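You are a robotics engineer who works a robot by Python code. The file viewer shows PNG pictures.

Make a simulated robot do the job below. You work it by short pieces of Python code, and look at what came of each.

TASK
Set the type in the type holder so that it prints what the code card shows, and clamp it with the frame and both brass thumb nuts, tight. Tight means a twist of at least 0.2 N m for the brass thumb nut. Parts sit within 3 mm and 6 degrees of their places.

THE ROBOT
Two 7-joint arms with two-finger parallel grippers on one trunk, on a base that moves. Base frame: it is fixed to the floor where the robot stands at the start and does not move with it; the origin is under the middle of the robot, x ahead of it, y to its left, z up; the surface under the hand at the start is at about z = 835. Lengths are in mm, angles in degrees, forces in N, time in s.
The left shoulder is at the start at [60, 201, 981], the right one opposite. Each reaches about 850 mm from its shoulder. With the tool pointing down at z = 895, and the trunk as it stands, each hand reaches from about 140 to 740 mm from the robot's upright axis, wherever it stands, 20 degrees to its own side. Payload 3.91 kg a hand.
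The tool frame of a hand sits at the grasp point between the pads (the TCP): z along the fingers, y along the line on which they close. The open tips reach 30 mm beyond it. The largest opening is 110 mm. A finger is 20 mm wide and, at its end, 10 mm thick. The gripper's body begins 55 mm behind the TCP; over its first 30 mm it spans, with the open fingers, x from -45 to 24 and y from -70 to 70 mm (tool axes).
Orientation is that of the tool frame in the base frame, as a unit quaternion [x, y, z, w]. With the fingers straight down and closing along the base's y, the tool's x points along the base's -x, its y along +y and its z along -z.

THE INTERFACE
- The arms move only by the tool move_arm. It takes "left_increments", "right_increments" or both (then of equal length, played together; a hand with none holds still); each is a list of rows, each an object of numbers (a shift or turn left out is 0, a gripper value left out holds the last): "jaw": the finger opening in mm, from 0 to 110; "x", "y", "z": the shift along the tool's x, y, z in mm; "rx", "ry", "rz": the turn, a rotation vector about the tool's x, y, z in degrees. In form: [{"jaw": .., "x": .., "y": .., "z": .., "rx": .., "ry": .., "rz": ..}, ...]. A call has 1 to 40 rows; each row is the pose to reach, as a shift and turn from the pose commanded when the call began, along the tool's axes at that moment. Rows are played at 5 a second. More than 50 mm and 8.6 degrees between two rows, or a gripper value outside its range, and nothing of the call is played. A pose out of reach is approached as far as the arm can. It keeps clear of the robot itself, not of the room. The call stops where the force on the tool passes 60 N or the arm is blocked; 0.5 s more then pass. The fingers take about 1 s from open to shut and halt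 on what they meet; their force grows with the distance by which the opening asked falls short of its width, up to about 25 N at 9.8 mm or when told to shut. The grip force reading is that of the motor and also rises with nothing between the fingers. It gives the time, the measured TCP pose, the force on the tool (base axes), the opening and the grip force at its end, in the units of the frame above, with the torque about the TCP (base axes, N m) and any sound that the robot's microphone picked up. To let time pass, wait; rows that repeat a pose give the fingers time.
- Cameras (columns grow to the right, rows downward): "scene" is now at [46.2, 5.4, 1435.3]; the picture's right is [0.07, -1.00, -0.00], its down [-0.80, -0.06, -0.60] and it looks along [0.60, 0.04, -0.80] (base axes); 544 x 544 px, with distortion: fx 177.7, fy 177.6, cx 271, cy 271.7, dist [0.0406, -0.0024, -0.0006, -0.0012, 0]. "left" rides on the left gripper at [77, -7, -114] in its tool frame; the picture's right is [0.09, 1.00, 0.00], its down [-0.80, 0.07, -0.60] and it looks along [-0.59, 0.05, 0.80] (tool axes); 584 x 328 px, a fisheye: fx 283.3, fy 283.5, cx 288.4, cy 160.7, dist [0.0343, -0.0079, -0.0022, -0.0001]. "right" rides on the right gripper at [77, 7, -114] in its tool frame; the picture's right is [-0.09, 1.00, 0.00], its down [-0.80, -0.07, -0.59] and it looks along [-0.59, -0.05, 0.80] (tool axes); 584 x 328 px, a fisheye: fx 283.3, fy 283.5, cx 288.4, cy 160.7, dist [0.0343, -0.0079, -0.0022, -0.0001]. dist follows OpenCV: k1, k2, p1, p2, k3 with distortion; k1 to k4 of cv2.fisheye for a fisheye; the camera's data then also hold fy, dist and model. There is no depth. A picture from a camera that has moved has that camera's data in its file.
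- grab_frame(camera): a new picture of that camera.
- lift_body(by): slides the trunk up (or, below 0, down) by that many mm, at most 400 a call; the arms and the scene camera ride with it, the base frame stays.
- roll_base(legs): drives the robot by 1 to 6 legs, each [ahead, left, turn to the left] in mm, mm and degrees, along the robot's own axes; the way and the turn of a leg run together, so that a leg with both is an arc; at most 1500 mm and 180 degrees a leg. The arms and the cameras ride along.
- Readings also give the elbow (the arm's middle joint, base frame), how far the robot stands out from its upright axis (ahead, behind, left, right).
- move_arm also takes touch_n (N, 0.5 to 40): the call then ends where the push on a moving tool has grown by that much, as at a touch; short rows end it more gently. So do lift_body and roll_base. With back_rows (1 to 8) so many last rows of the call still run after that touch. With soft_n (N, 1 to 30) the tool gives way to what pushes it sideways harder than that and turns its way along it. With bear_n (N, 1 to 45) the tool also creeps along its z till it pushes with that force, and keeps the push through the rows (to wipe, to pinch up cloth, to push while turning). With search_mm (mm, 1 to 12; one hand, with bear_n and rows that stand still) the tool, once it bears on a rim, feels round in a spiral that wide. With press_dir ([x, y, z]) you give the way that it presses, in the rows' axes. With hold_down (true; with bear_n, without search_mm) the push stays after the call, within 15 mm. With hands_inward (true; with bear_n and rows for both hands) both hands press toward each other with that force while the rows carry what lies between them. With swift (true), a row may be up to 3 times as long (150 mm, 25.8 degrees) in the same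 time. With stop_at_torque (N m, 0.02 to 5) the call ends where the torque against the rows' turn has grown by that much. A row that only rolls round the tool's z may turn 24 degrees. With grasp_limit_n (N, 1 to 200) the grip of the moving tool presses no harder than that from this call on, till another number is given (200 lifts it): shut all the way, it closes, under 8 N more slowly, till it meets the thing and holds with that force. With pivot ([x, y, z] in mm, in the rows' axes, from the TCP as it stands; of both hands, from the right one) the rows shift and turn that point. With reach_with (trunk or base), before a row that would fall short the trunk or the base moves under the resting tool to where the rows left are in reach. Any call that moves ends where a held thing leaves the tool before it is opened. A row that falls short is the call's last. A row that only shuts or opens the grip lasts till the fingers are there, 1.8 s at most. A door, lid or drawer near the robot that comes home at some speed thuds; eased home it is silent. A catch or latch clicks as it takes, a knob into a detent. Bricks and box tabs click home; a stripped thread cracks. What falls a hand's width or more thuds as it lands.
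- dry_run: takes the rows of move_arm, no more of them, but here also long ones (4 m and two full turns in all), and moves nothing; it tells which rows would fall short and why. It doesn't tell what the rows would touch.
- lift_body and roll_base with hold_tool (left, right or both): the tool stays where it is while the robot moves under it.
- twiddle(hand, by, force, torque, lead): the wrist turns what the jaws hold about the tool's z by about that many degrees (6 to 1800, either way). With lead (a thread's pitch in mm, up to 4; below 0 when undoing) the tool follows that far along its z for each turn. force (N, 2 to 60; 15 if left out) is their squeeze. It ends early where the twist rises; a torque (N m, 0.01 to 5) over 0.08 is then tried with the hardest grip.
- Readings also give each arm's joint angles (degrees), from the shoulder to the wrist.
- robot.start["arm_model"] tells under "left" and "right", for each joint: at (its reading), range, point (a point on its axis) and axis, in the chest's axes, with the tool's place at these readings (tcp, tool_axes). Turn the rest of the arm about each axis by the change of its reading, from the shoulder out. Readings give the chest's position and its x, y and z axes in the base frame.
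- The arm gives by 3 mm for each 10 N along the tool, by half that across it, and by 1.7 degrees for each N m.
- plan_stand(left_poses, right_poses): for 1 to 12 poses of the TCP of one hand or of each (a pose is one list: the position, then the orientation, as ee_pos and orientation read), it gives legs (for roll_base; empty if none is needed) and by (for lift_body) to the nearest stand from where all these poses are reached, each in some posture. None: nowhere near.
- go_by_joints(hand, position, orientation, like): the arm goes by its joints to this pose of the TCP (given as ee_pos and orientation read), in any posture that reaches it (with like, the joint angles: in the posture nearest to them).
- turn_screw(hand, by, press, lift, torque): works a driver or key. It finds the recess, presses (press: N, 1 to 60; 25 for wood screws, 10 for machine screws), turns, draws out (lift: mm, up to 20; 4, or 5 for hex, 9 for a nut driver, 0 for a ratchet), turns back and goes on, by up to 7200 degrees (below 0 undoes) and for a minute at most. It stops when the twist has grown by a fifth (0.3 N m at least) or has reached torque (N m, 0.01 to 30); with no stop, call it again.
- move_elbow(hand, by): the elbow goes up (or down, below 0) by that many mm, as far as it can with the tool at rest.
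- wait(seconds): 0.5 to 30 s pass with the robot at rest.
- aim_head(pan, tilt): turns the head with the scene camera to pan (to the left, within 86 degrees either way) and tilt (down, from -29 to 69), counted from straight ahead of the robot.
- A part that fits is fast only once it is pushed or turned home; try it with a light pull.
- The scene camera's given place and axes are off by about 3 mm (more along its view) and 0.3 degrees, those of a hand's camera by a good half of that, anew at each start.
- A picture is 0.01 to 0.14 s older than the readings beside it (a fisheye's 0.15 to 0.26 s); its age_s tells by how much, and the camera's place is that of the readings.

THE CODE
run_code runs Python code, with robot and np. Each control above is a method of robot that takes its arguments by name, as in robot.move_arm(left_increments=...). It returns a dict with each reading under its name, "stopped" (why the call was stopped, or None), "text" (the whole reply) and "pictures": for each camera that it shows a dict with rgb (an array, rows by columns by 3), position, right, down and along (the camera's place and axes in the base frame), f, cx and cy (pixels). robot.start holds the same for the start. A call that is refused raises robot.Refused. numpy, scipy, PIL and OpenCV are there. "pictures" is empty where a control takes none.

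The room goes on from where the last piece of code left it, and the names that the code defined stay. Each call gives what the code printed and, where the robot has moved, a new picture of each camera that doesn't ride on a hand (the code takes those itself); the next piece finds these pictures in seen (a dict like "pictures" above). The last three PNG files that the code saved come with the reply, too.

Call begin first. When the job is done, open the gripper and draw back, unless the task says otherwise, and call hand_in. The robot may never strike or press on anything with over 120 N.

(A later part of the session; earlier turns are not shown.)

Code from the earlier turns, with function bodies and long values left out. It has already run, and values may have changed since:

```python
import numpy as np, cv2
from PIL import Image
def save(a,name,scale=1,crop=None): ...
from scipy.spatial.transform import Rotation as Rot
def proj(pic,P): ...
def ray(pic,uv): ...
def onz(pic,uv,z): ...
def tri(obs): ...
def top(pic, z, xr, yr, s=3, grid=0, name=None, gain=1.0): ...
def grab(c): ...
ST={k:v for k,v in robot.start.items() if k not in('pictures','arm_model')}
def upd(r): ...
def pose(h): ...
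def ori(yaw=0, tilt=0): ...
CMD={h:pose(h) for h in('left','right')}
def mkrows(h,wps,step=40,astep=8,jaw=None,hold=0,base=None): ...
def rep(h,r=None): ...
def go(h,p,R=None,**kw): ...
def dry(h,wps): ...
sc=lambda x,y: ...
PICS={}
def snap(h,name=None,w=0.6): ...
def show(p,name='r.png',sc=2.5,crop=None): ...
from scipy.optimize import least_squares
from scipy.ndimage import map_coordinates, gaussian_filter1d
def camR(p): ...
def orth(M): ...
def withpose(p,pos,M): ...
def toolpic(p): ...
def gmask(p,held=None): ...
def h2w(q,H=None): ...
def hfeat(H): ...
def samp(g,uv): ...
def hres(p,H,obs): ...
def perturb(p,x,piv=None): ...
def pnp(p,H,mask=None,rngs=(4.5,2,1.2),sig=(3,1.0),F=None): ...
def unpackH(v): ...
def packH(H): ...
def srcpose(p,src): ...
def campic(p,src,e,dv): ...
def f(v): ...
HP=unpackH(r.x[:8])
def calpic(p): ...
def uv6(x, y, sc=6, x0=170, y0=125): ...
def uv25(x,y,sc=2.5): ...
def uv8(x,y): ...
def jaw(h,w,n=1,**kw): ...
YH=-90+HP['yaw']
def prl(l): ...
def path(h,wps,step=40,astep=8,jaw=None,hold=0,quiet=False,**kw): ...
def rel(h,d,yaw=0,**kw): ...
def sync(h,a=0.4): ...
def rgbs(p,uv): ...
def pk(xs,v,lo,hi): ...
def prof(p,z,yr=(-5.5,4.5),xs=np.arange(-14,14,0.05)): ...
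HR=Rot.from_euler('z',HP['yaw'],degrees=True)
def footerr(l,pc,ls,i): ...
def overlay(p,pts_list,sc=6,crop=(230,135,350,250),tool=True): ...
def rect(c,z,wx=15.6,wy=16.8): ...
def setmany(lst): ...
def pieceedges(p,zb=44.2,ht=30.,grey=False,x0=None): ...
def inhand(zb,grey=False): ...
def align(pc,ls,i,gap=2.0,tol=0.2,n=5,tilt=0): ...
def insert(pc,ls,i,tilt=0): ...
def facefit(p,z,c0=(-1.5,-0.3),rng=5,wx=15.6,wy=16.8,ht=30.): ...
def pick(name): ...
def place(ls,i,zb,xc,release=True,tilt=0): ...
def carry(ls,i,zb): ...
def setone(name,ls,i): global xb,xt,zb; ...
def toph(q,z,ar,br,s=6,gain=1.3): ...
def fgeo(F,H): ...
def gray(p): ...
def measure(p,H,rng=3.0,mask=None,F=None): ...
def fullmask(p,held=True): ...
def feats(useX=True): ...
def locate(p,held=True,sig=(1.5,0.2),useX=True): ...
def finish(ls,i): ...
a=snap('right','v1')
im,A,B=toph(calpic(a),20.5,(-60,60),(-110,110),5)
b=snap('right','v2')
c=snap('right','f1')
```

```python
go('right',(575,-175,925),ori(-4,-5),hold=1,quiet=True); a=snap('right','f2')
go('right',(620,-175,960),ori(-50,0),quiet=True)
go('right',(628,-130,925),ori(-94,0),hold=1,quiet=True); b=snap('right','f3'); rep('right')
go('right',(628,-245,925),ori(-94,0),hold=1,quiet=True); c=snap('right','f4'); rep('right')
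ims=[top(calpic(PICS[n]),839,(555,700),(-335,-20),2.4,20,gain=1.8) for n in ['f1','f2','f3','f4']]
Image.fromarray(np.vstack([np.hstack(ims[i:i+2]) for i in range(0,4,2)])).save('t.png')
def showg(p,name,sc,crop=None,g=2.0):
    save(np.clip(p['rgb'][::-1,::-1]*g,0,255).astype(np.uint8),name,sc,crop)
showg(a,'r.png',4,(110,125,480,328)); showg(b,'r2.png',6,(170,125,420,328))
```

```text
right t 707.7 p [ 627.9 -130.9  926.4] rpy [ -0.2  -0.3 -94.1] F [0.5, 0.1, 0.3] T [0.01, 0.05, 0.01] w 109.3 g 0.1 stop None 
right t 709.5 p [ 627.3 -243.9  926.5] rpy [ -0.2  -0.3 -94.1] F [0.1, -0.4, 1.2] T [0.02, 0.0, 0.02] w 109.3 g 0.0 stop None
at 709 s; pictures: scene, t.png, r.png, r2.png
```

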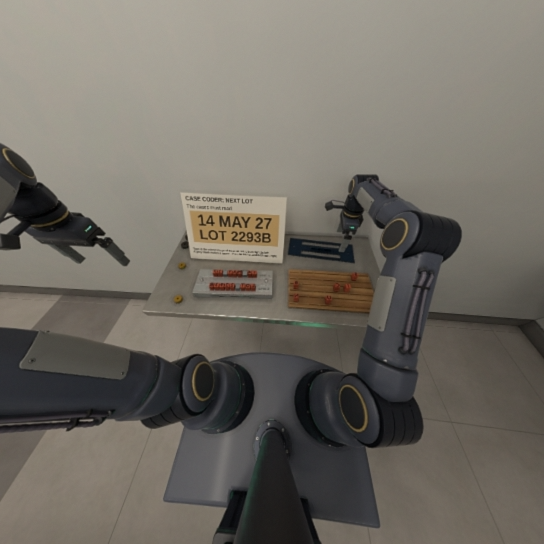

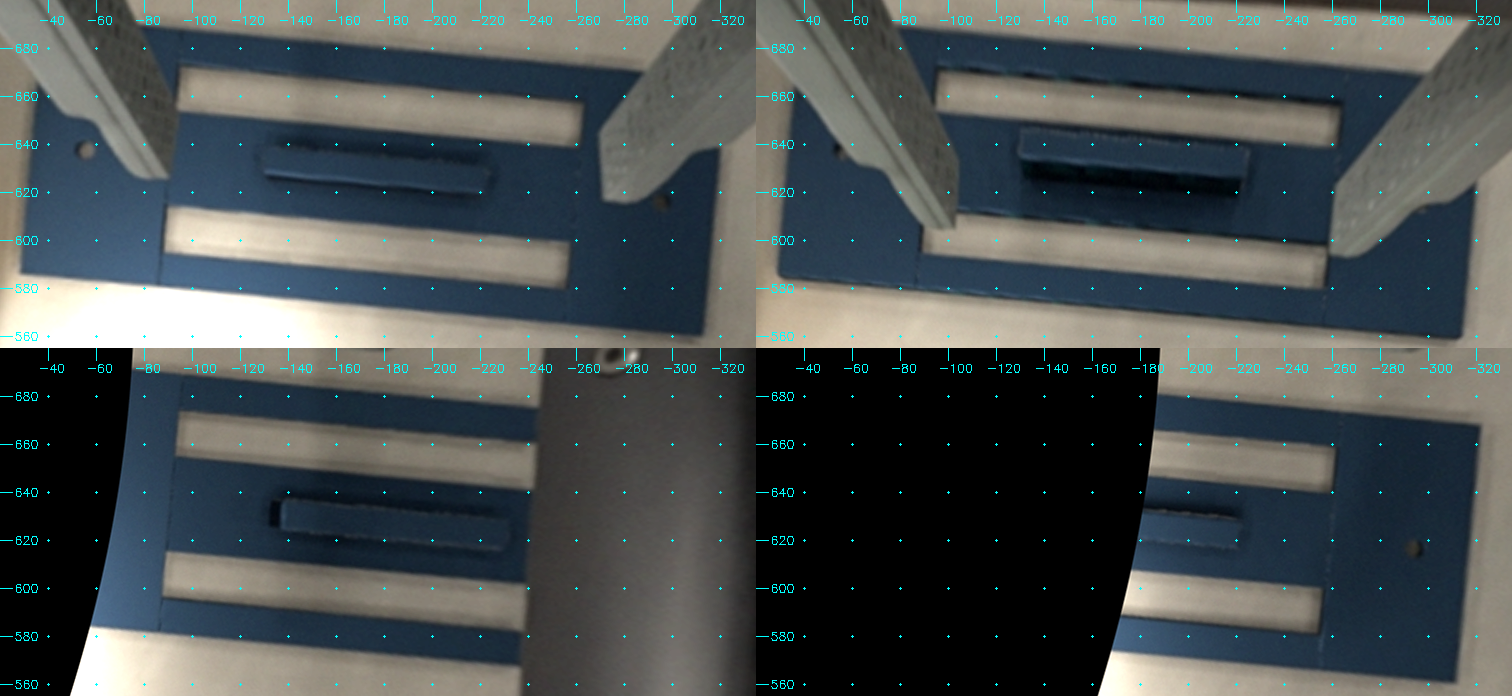

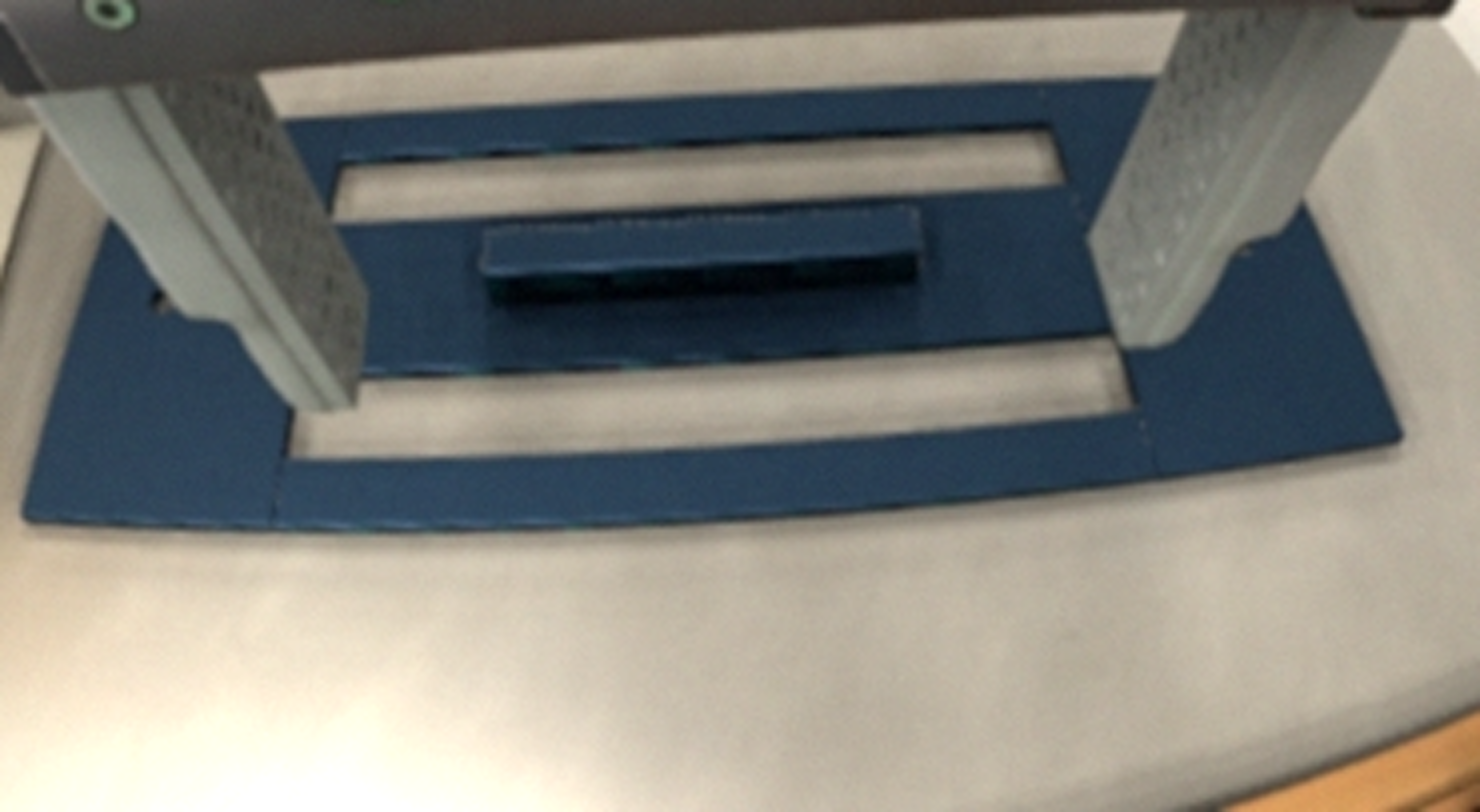

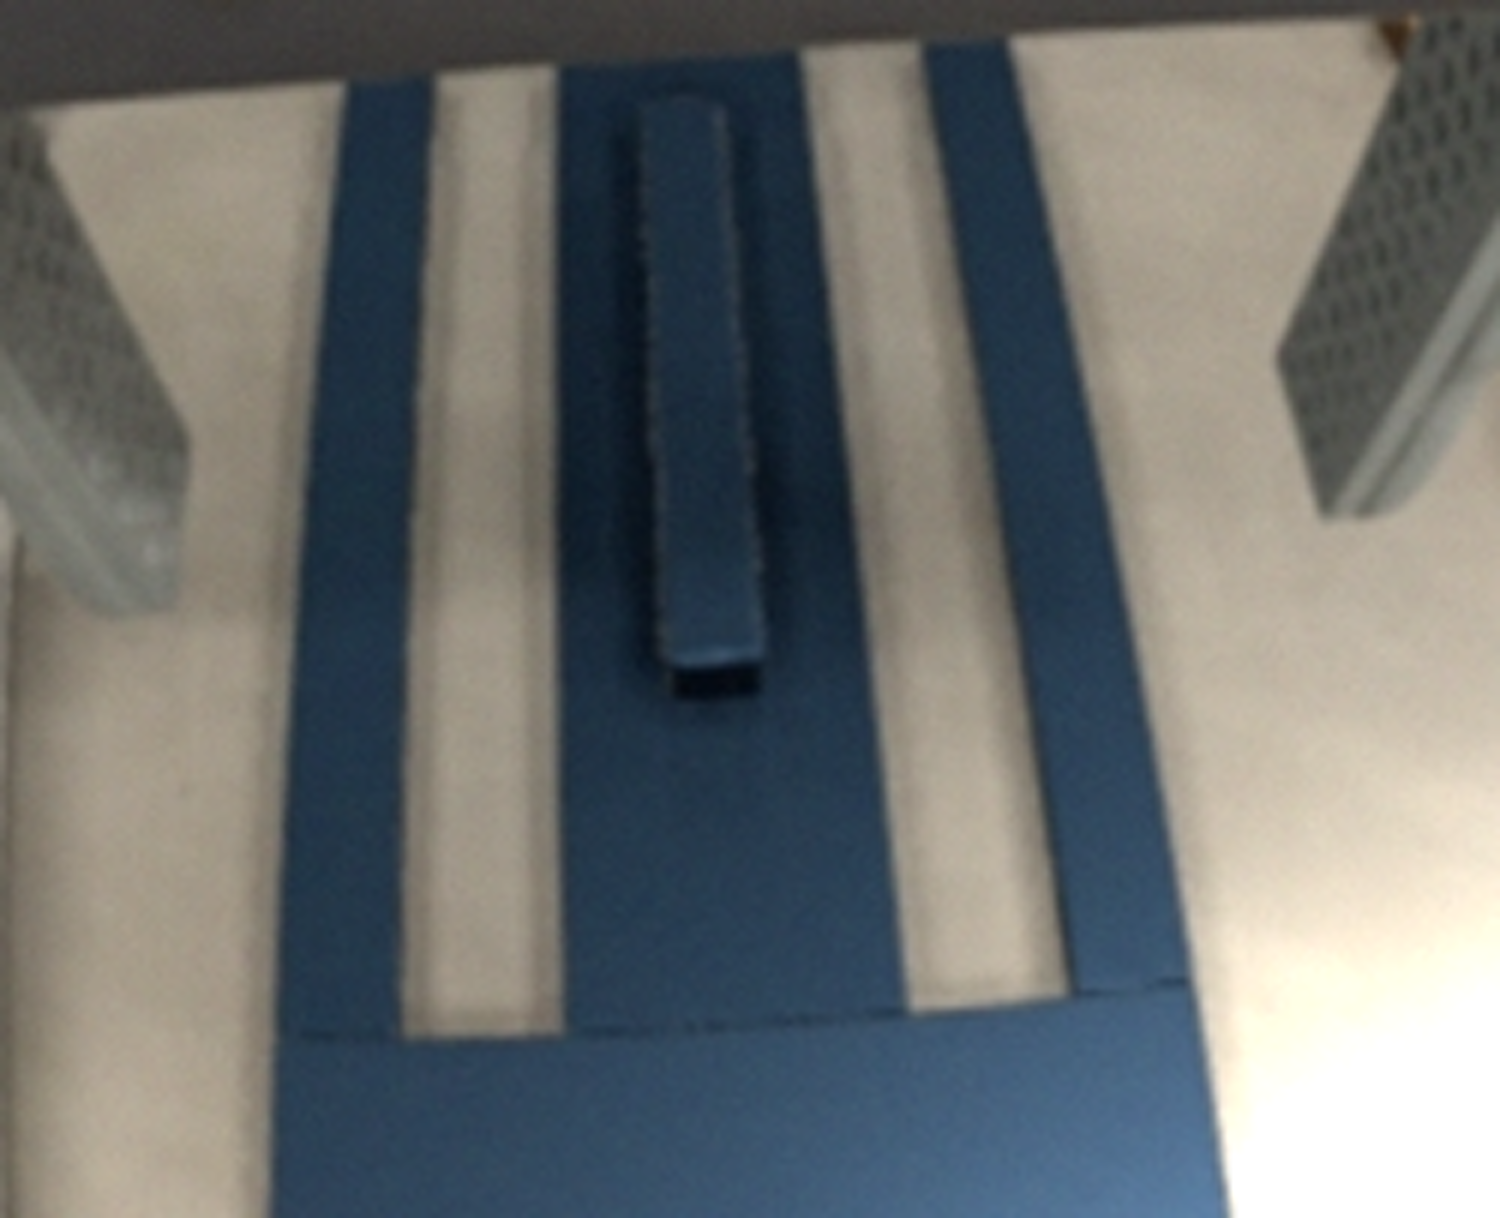

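```python
FD=dict(ww=19.5,wl=171.,W=110.,L=290.,t=3.)
def ffeat():
    F=[]
    for ls in(1,-1):
        for sg in(1,-1):
            for b in range(-75,76,10): F.append(('w',ls,sg,b))
            for a in(-4,4): F.append(('e',ls,sg,a))
        for b in range(-135,136,15): F.append(('o',ls,0,b))
        for a in range(-45,46,15): F.append(('x',ls,0,a))
    return F
FF=ffeat()
def fpts(F,D):
    P=[];N=[] # N points from plate into the opening
    for k,ls,sg,t in F:
        if k=='w': P.append((ls*30+sg*D['ww']/2,t,0));N.append((-sg,0,0))
        elif k=='e': P.append((ls*30+t,sg*D['wl']/2,0));N.append((0,-sg,0))
        elif k=='o': P.append((ls*D['W']/2,t,0));N.append((ls,0,0))
        else: P.append((t,ls*D['L']/2,0));N.append((0,ls,0))
    return np.array(P,float),np.array(N,float)
def fsil(F,D,T,Rf,campos):
    P,N=fpts(F,D); cl=Rf.inv().apply(campos-T)
    P[:,2]=np.where(((cl-P)*N).sum(1)>0,-D['t'],0); return P,N
def fmeasure(q,D,T,Rf,rng,m,F=None,th=0.03):
    F=F or FF
    g=q['rgb'][...,0].astype(np.float32)/255
    P,N=fsil(F,D,T,Rf,q['position']); Tn=np.cross(N,[0,0,1.])
    ss=np.arange(-rng-1.5,rng+1.51,0.1); tt=np.linspace(-3,3,7)
    Q=P[:,None,None]+N[:,None,None]*ss[None,:,None,None]+Tn[:,None,None]*tt[None,None,:,None]
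    uv=proj(q,Rf.apply(Q.reshape(-1,3))+T).reshape(Q.shape[:3]+(2,))
    ok=map_coordinates(m,[uv[...,1],uv[...,0]],order=0,cval=0).min((1,2))>0
    pr=samp(g,uv).mean(2); out=[]
    for j,f in enumerate(F):
        if not ok[j]: continue
        v=(gaussian_filter1d(pr[j],5,order=1,mode='nearest')*10)[15:-15]; k=np.argmax(v)
        if k==0 or k==len(v)-1 or v[k]<th: continue
        s0=ss[15+k]+0.05*(v[k-1]-v[k+1])/(v[k-1]-2*v[k]+v[k+1])
        out.append((f,proj(q,Rf.apply(P[j]+N[j]*s0)+T),s0))
    return out
def fres(q,D,T,Rf,obs):
    F=[o[0] for o in obs]; P,N=fsil(F,D,T,Rf,q['position'])
    d=Rf.inv().apply(ray(q,np.array([o[1] for o in obs]))); cl=Rf.inv().apply(q['position']-T)
    W=cl+d*((P[:,2]-cl[2])/d[:,2])[:,None]
    return ((W-P)*N).sum(1)
FN=['f1','f2','f3','f4']
v=np.r_[627.5,-175,837.5,-5.1,19.5,171,110,289,3,np.zeros(24)]
def unp(v): return dict(ww=v[4],wl=v[5],W=v[6],L=v[7],t=v[8]),v[:3],Rot.from_euler('z',v[3],degrees=True)
def fq(v,j): p=PICS[FN[j]]; return perturb(calpic(p),v[9+6*j:15+6*j],p['tcp'])
for rng in(3.5,2,1.2):
    FO=[fmeasure(fq(v,j),*unp(v),rng,gmask(PICS[FN[j]])) for j in range(4)]
    def f(v):
        dv=v[9:].reshape(4,6)
        return np.concatenate([fres(fq(v,j),*unp(v),FO[j])/0.2 for j in range(4)]+[dv[:,:3].ravel()/0.8,dv[:,3:].ravel()/0.2])
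    r=least_squares(f,v,loss='soft_l1',x_scale='jac'); v=r.x
    print([len(o) for o in FO],np.round(v[:9],2),r.cost)
print(np.round(v[9:].reshape(4,6),2))
FD,FT,FR=unp(v); fv=v.copy()
q1,q2,q3,q4=[fq(v,j) for j in range(4)]
tof=lambda P:np.round(FR.inv().apply(np.array(P)-FT),2)
u4=lambda x,y:uv6(x,y,4,110,125)
print('handle top near-left',tof(tri([(q2,u4(481,272)),(q3,uv6(766,659)),(q1,uv25(598,553))])[0]))
print('handle top far-left',tof(tri([(q2,u4(484,229)),(q3,uv6(662,667))])[0]))
print('handle top near-right',tof(tri([(q2,u4(924,251)),(q3,uv6(722,98)),(q1,uv25(852,544))])[0]))
print('handle base end',tof(onz(q3,[uv6(672,700),uv6(762,693)],FT[2])))
print('holes',tof(onz(q1,[uv25(411,546)],FT[2]-1.5)))
```

```text
[106, 88, 72, 57] [ 627.66 -175.94  836.36   -5.32   19.89  172.55  109.72  290.51    2.96] 39.680750829660944
[106, 89, 71, 57] [ 627.66 -175.95  836.33   -5.31   19.88  172.54  109.73  290.53    2.96] 40.26710941003667
[106, 90, 71, 57] [ 627.66 -175.96  836.33   -5.31   19.88  172.56  109.73  290.54    2.96] 40.32077433617902
[[-0.12 -0.23  1.15 -0.07 -0.13 -0.09]
 [-0.33  0.24 -0.29  0.08  0.06 -0.08]
 [ 0.33  1.38 -0.16 -0.01 -0.02  0.07]
 [ 0.11 -1.43 -0.24 -0.18  0.02  0.14]]
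handle top near-left [-5.97 44.8  13.72]
handle top far-left [ 6.18 45.06 12.77]
handle top near-right [ -5.96 -45.21  12.77]
handle base end [[ 5.47 44.25  0.  ]
 [-5.94 44.    0.  ]]
holes [[-7.0000e-02  1.2276e+02 -1.5000e+00]]
at 709 s; pictures: none, as the robot has not moved
```

```python
def onx(pic,uv,x):
    d=ray(pic,uv); t=(x-pic['position'][0])/d[:,0]; return pic['position']+d*t[:,None]
tp=toolpic(PICS['g2'])
print(np.round(onx(tp,[uv8(230,548),uv8(300,553),uv8(335,725),uv8(485,745),uv8(997,488),uv8(912,510),uv8(875,695),uv8(742,720)],10.3),1))
YF=-90-5.31
sync('right',0.5)
go('right',(FT[0]+0.3,FT[1],900),ori(YF),jaw=34,quiet=True); upd(robot.wait(seconds=0.5)); sync('right',0.5)
go('right',(FT[0]+0.3,FT[1],886),ori(YF),step=7,quiet=True)
def flocate(p,T,Rf,sig=(2.,0.25),held=False):
    # frame pose in the tool's axes
    tp=toolpic(p); m=gmask(p); x=np.zeros(6)
    Pz=lambda x:(T+x[:3],Rot.from_rotvec(np.radians(x[3:]))*Rf)
    for rng in(3.5,2,1.2):
        obs=fmeasure(tp,FD,*Pz(x),rng,m)
        x=least_squares(lambda x:np.r_[fres(tp,FD,*Pz(x),obs)/0.15,x[:3]/sig[0],x[3:]/np.array(sig[1])],x,loss='soft_l1').x
    return Pz(x)+(len(obs),fres(tp,FD,*Pz(x),obs).std(),x)
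c=snap('right','f5'); Ri=c['R'].inv()
T1,R1,n,rms,x=flocate(c,Ri.apply(FT-c['tcp']),Ri*FR)
print(np.round(T1,2),np.round((R1*(ori(-90).inv()).inv()).as_euler('xyz',degrees=True),2),n,rms,np.round(x,2))
showg(c,'r.png',6,(170,125,420,328))
```

```text
[[ 10.3  22.3   1.4]
 [ 10.3  18.3   2.5]
 [ 10.3  18.6  25.9]
 [ 10.3   8.6  30.8]
 [ 10.3 -23.1   1.2]
 [ 10.3 -18.1   2.9]
 [ 10.3 -18.5  27.9]
 [ 10.3  -9.3  30. ]]
[ 1.8  -1.13 49.71] [-0.09 -0.08  0.13] 32 0.057229208436348475 [-0.    0.72 -0.36 -0.    0.    0.08]
at 713 s; pictures: scene, r.png
```

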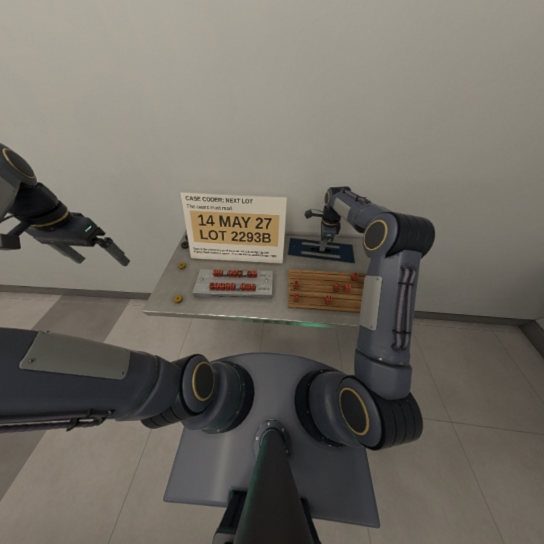

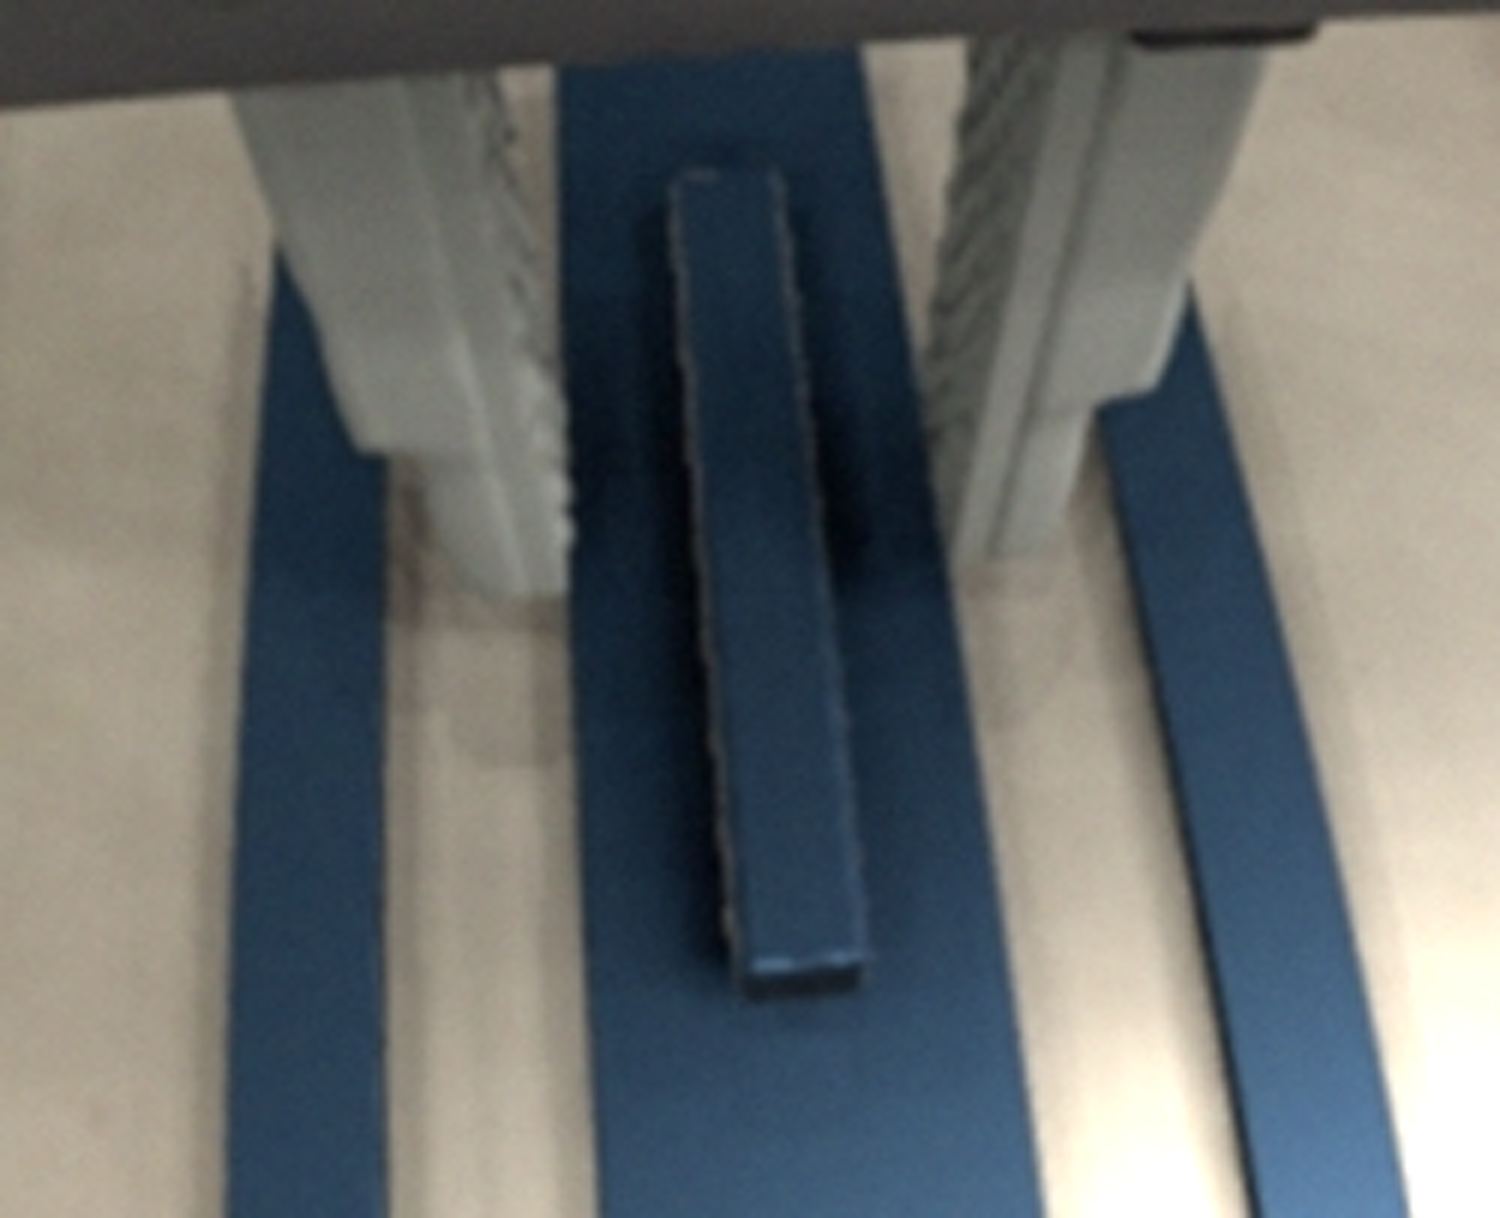

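```python
def hend(q,T,Rf):
    ss=np.arange(39,54,0.05); aa=np.linspace(-3.5,3.5,9)
    Bm,Am=np.meshgrid(ss,aa,indexing='ij')
    P=np.stack([Am,Bm,np.full_like(Am,13.)],-1)
    pr=rgbs(q,proj(q,Rf.apply(P.reshape(-1,3))+T).reshape(Am.shape+(2,))).mean(1).sum(1)
    d=-gaussian_filter1d(pr,8,order=1)*20
    return pk(ss,d,40,51)
print('f3',hend(q3,FT,FR)); e5=hend(toolpic(PICS['f5']),T1,R1); print('f5',e5)
HE0=hend(q3,FT,FR)[0]
xc=T1[0]+e5[0]-HE0; print('centre x in tool',xc)
Rt=CMD['right'][1]
d=Rt.apply([xc,T1[1]+0.4,0]); d[2]=-(T1[2]-32.0)
rel('right',d,step=4,touch_n=4,jaw=26)
c=snap('right','f6'); T2,R2,n,rms,x=flocate(c,T1+[-xc,-T1[1]-0.4,32-T1[2]],R1); print(np.round(T2,2),n,rms,hend(toolpic(c),T2,R2))
showg(c,'r.png',6,(170,125,420,328))
```

```text
f3 (np.float64(45.18075384646619), np.float32(0.20434307))
f5 (np.float64(43.84532334208461), np.float32(0.2369407))
centre x in tool 0.46708404557363536
right t 715.1 p [ 627.3 -176.4  869.2] rpy [  0.2  -0.1 -95.1] F [0.0, -1.2, 2.5] T [0.0, 0.06, 0.01] w 26.1 g 0.2 stop stopped in row 5 (right hand): the force on the tool changed by as much as was asked; the commanded pose now lies on the row's line, as far along as the tool got 
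[ 1.34 -1.03 32.73] 34 0.05480021518095467 (np.float64(44.059066435694405), np.float32(0.23432343))
at 716 s; pictures: scene, r.png
```

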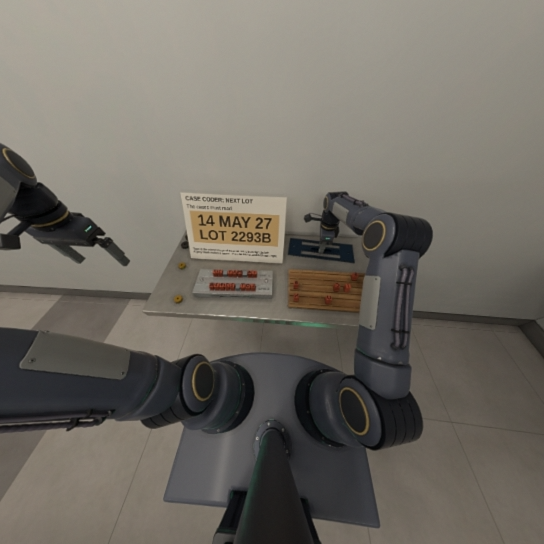

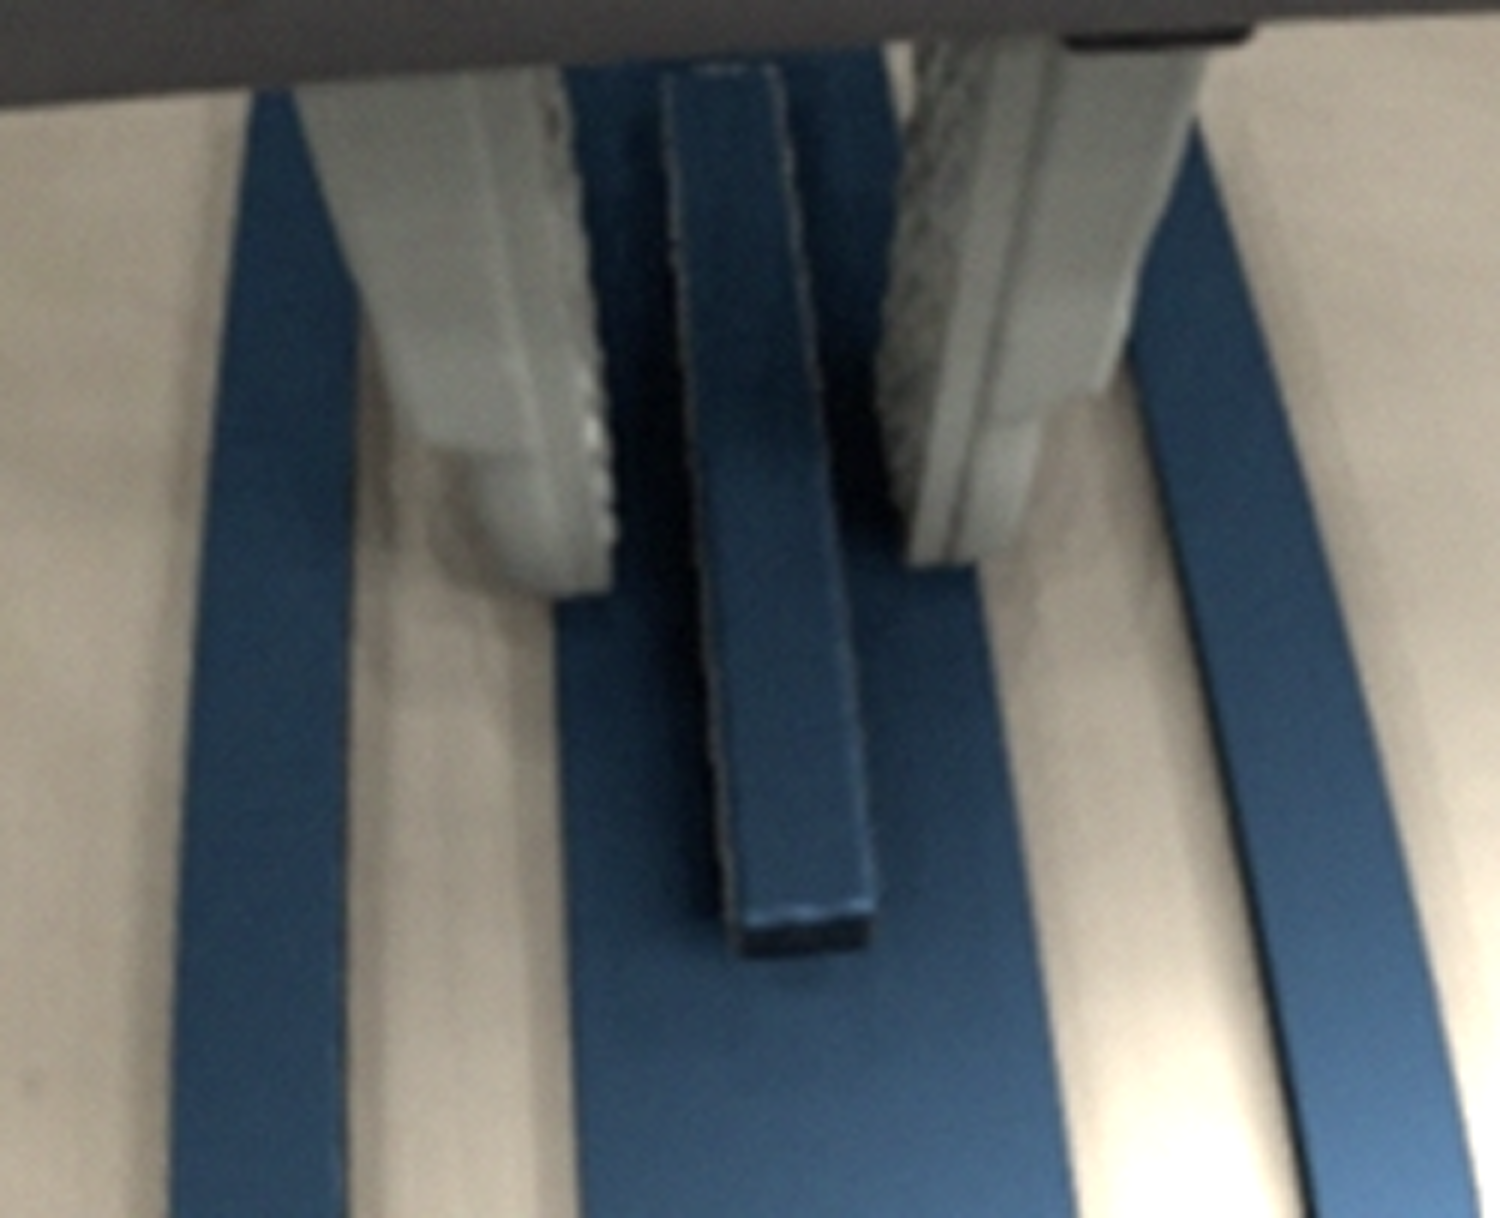

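```python
rel('right',[0,0,1.2],quiet=True)
jaw('right',0,2,grasp_limit_n=200); c=snap('right','f7'); rep('right')
T2=T2+[44.06-HE0,0,1]
T3,R3,n,rms,x=flocate(c,T2,R2); print(np.round(T3,2),np.round((R3*ori(-90)).as_euler('xyz',degrees=True),2),n,rms,hend(toolpic(c),T3,R3))
rel('right',[0,0,14],step=3); c=snap('right','f8',w=1.5); rep('right'); print(ST['right_mean force'])
T4,R4,n,rms,x=flocate(c,T3,R3,sig=(2,1.0)); print(np.round(T4,2),np.round((R4*ori(-90)).as_euler('xyz',degrees=True),2),n,rms,hend(toolpic(c),T4,R4))
showg(c,'r.png',6,(170,125,420,328))
```

```text
right t 717.9 p [ 628.5 -176.6  871.8] rpy [  0.2   0.  -95.1] F [-0.2, -2.0, 2.6] T [-0.03, 0.01, 0.01] w 11.9 g 25.0 stop None 
[ 0.22 -0.24 34.06] [0.08 0.07 0.09] 42 0.05661029376297836 (np.float64(44.90986307412352), np.float32(0.23412263))
right t 719.3 p [ 627.3 -175.6  882.9] rpy [  0.2   0.  -95.1] F [0.8, -0.2, -2.6] T [-0.01, 0.02, -0.03] w 11.9 g 24.8 stop None 
right t 720.8 p [ 627.4 -175.7  882.7] rpy [  0.2   0.  -95.1] F [0.7, 0.1, -3.1] T [-0.02, 0.02, 0.0] w 11.9 g 24.9 stop None 
[0.19, 0.05, -2.8]
[ 0.22 -0.09 34.01] [ 0.42 -0.07 -0.14] 33 0.15739932683036092 (np.float64(44.869769008457325), np.float32(0.23268679))
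at 721 s; pictures: scene, r.png
```

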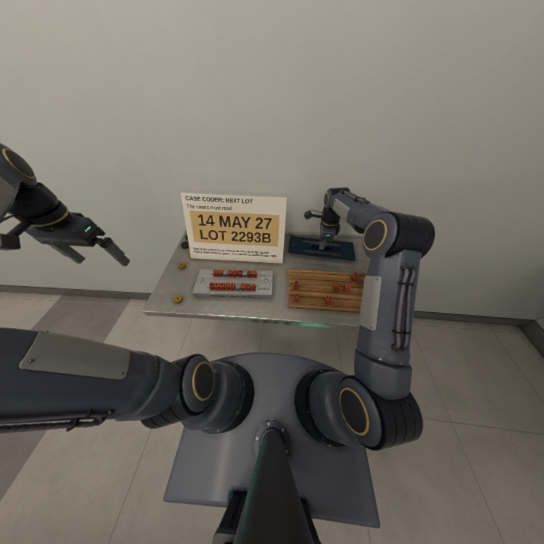

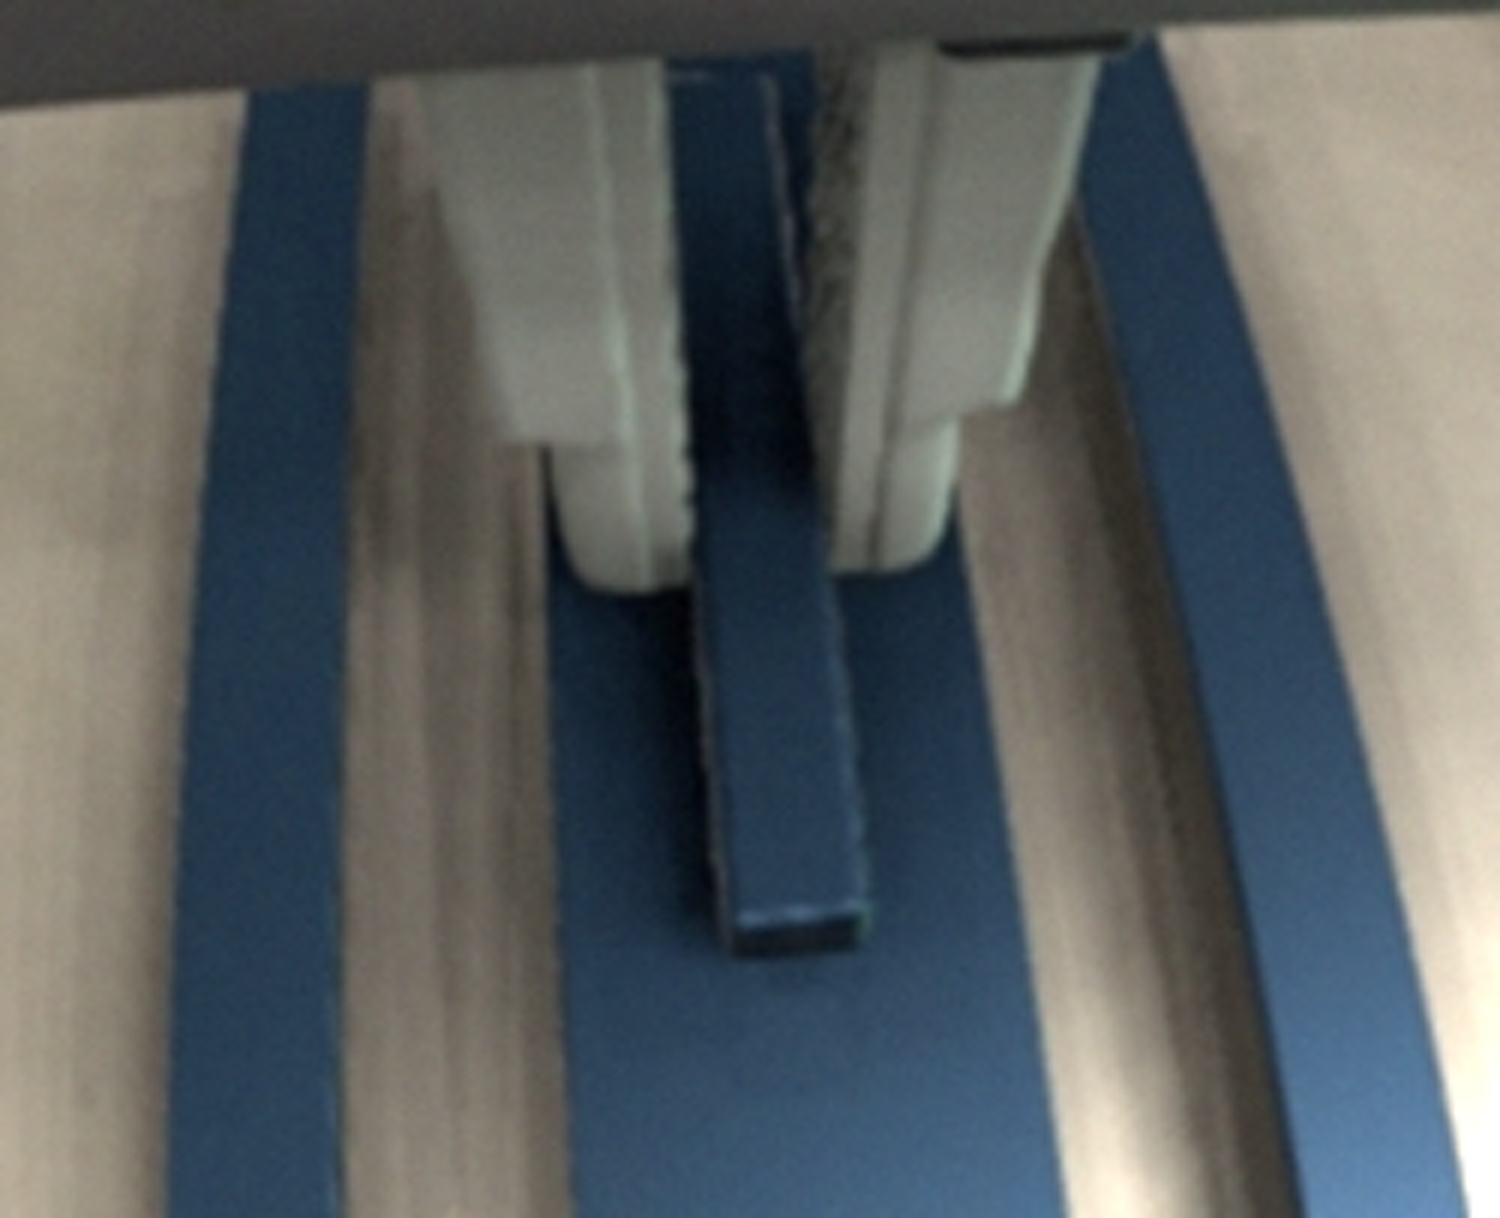

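```python
TF=np.array([-0.08,-0.2,34.05]); RF=R3
path('right',[((628,-182,950),None)],step=15,quiet=True)
path('right',[((420,-182,955),ori(-90))],step=25,quiet=True)
path('right',[(h2w([0,-60,92]),ori(YH)),(h2w([0,0,92]),None)],step=25,quiet=True)
upd(robot.wait(seconds=0.6)); sync('right',0.6)
go('right',h2w([0.2,0.1,68]),ori(YH),step=6,touch_n=3)
c=snap('right','f9'); rep('right'); print(HR.inv().apply(c['tcp']-HP['c']))
showg(c,'r.png',6,(170,125,420,328),1.5)
print(dry('left',[((400,400,985),ori(-90,0)),((400,330,960),ori(-90,0))]))
```

```text
right t 730.0 p [411.4 175.8 930.9] rpy [  0.    0.  -87.3] F [-0.2, 0.1, -2.2] T [0.05, -0.06, -0.02] w 11.9 g 24.7 stop None 
right t 730.6 p [411.4 175.7 931.1] rpy [  0.1  -0.1 -87.2] F [0.1, 0.3, -2.7] T [-0.01, 0.01, 0.0] w 11.9 g 25.1 stop None 
[ 1.04584821 -0.35110688 68.15709453]
every row is in reach
at 731 s; pictures: scene, r.png
```

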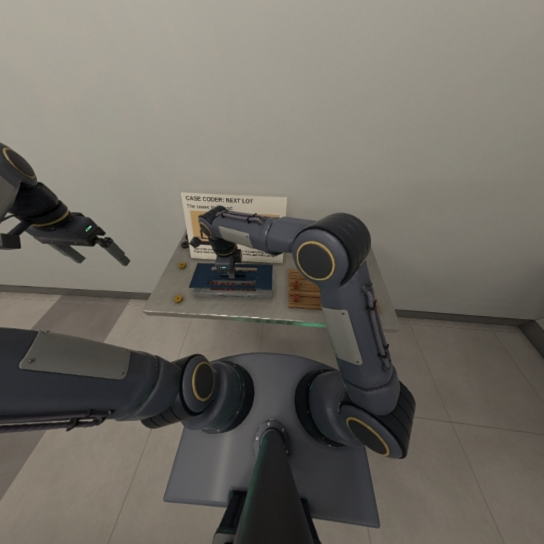

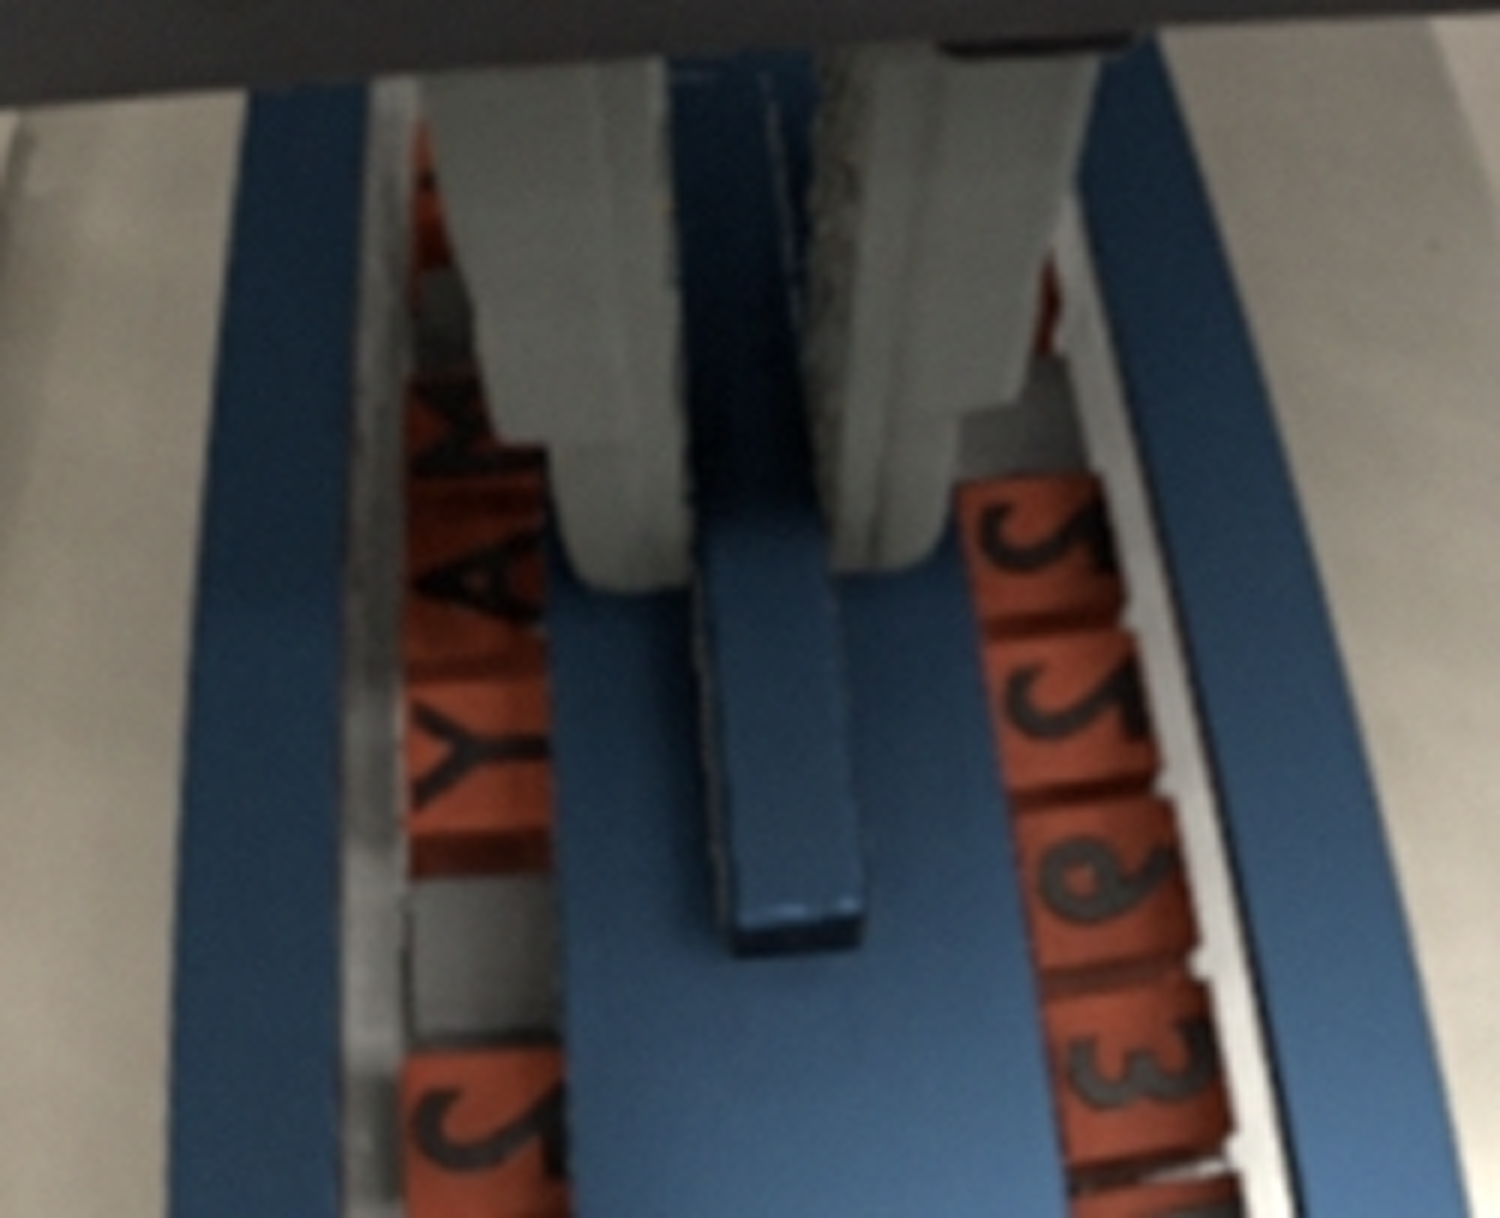

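```python
ZT=20.5
def tfeat():
    F=[]
    for ls,idx in((1,(3,4,5,7)),(-1,(4,5,6,7))):
        for i in idx:
            F+= [((ls*38.5,(i-4)*19+t,ZT),(ls,0,0),'a') for t in(-3,3)]
    for ls,i in((1,5),(-1,4),(-1,5),(-1,6),(1,4)): F.append(((ls*33,(i-4)*19+7.9,ZT),(0,1,0),'n'))
    for ls,i in((1,5),(1,7),(-1,4),(-1,5),(-1,6),(-1,7)): F.append(((ls*33,(i-4)*19-7.9,ZT),(0,-1,0),'f'))
    return F
def tmeas(q,rng,m):
    out=[]
    for P,N,k in tfeat():
        P=np.array(P,float);N=np.array(N,float);T=np.cross(N,[0,0,1.])
        ss=np.arange(-rng-1.5,rng+1.51,0.1); tt=np.linspace(-2.5,2.5,7)
        Q=P+N*ss[:,None,None]+T*tt[None,:,None]
        uv=proj(q,h2w(Q.reshape(-1,3))).reshape(Q.shape[:2]+(2,))
        if map_coordinates(m,[uv[...,1],uv[...,0]],order=0,cval=0).min()==0: continue
        c=rgbs(q,uv).mean(1)
        v=gaussian_filter1d(c[:,1]+c[:,2],5,order=1) if k=='a' else -gaussian_filter1d(c[:,0]-0.5*c[:,2],5,order=1)
        s0,val=pk(ss,v,-rng,rng)
        if val>0.001: out.append((P,N,k,proj(q,h2w(P+N*s0)),s0))
    return out
def tres(q,obs):
    W=onz(q,np.array([o[3] for o in obs]),HP['c'][2]+ZT); Q=HR.inv().apply(W-HP['c'])
    return np.array([(Q[j]-o[0])@o[1] for j,o in enumerate(obs)])
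def tlocate(p,verbose=False):
    q=calpic(p); m=gmask(p); x=np.zeros(6); piv=p['tcp']
    for rng in(2.2,1.2):
        obs=tmeas(perturb(q,x,piv),rng,m)
        x=least_squares(lambda x:np.r_[tres(perturb(q,x,piv),obs)/0.3,x[:3]/1.0,x[3:5]/0.15,x[5]/0.3],x,loss='soft_l1').x
    qq=perturb(q,x,piv); res=tres(qq,obs)
    if verbose: print([(o[2],int(o[0][0]),int(o[0][1]),round(r,2)) for o,r in zip(obs,res.tolist())])
    t=HR.inv().apply(p['tcp']+x[:3]-HP['c']); Rt=HR.inv()*Rot.from_rotvec(np.radians(x[3:]))*p['R']
    print('frame centre',np.round(t+Rt.apply(TF),2),'rpy',np.round((Rt*RF).as_euler('xyz',degrees=True),2),'n',len(obs),'rms %.2f'%res.std(),'corr',np.round(x,2))
    return t+Rt.apply(TF),(Rt*RF).as_euler('xyz',degrees=True),qq
e,a,qq=tlocate(PICS['f9'],True)
CMD['left']=(CMD['left'][0],CMD['left'][1])
go('left',(380,440,1040),ori(-45,0),quiet=True)
go('left',(402,385,950),ori(-87,5),quiet=True); c=snap('left','lf1'); rep('left'); print(ST['left_joint angles'])
showg(c,'r.png',5,(150,125,440,328),1.3)
```

```text
[('a', 38, -22, 0.22), ('a', 38, -16, 0.1), ('a', 38, -3, -0.36), ('a', 38, 3, 0.21), ('a', 38, 16, -0.49), ('a', 38, 22, -0.74), ('a', 38, 54, -0.28), ('a', 38, 60, 1.22), ('a', -38, -3, -0.07), ('a', -38, 3, -0.1), ('a', -38, 16, -0.25), ('a', -38, 22, -0.29), ('a', -38, 35, 0.15), ('a', -38, 41, 0.11), ('a', -38, 54, 0.05), ('a', -38, 60, 0.09), ('n', 33, 26, -0.05), ('n', -33, 7, 0.09), ('n', -33, 26, 0.33), ('n', -33, 45, -0.12), ('n', 33, 7, 0.06), ('f', 33, 11, 0.38), ('f', 33, 49, -0.12), ('f', -33, 11, -0.1), ('f', -33, 30, 0.2), ('f', -33, 49, 0.08)]
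frame centre [ 1.53  0.63 36.99] rpy [-0.01  0.01 -0.3 ] n 26 rms 0.35 corr [ 0.59  1.13  2.88  0.    0.01 -0.28]
left t 735.0 p [398.6 385.1 949.9] rpy [ -0.5   4.7 -86.9] F [0.7, 0.5, 0.3] T [0.01, -0.01, 0.0] w 109.8 g 0.1 stop None 
[10.1, 10.3, -6.3, 100.6, -25.5, 64.7, -92.9]
at 735 s; pictures: scene, r.png
```

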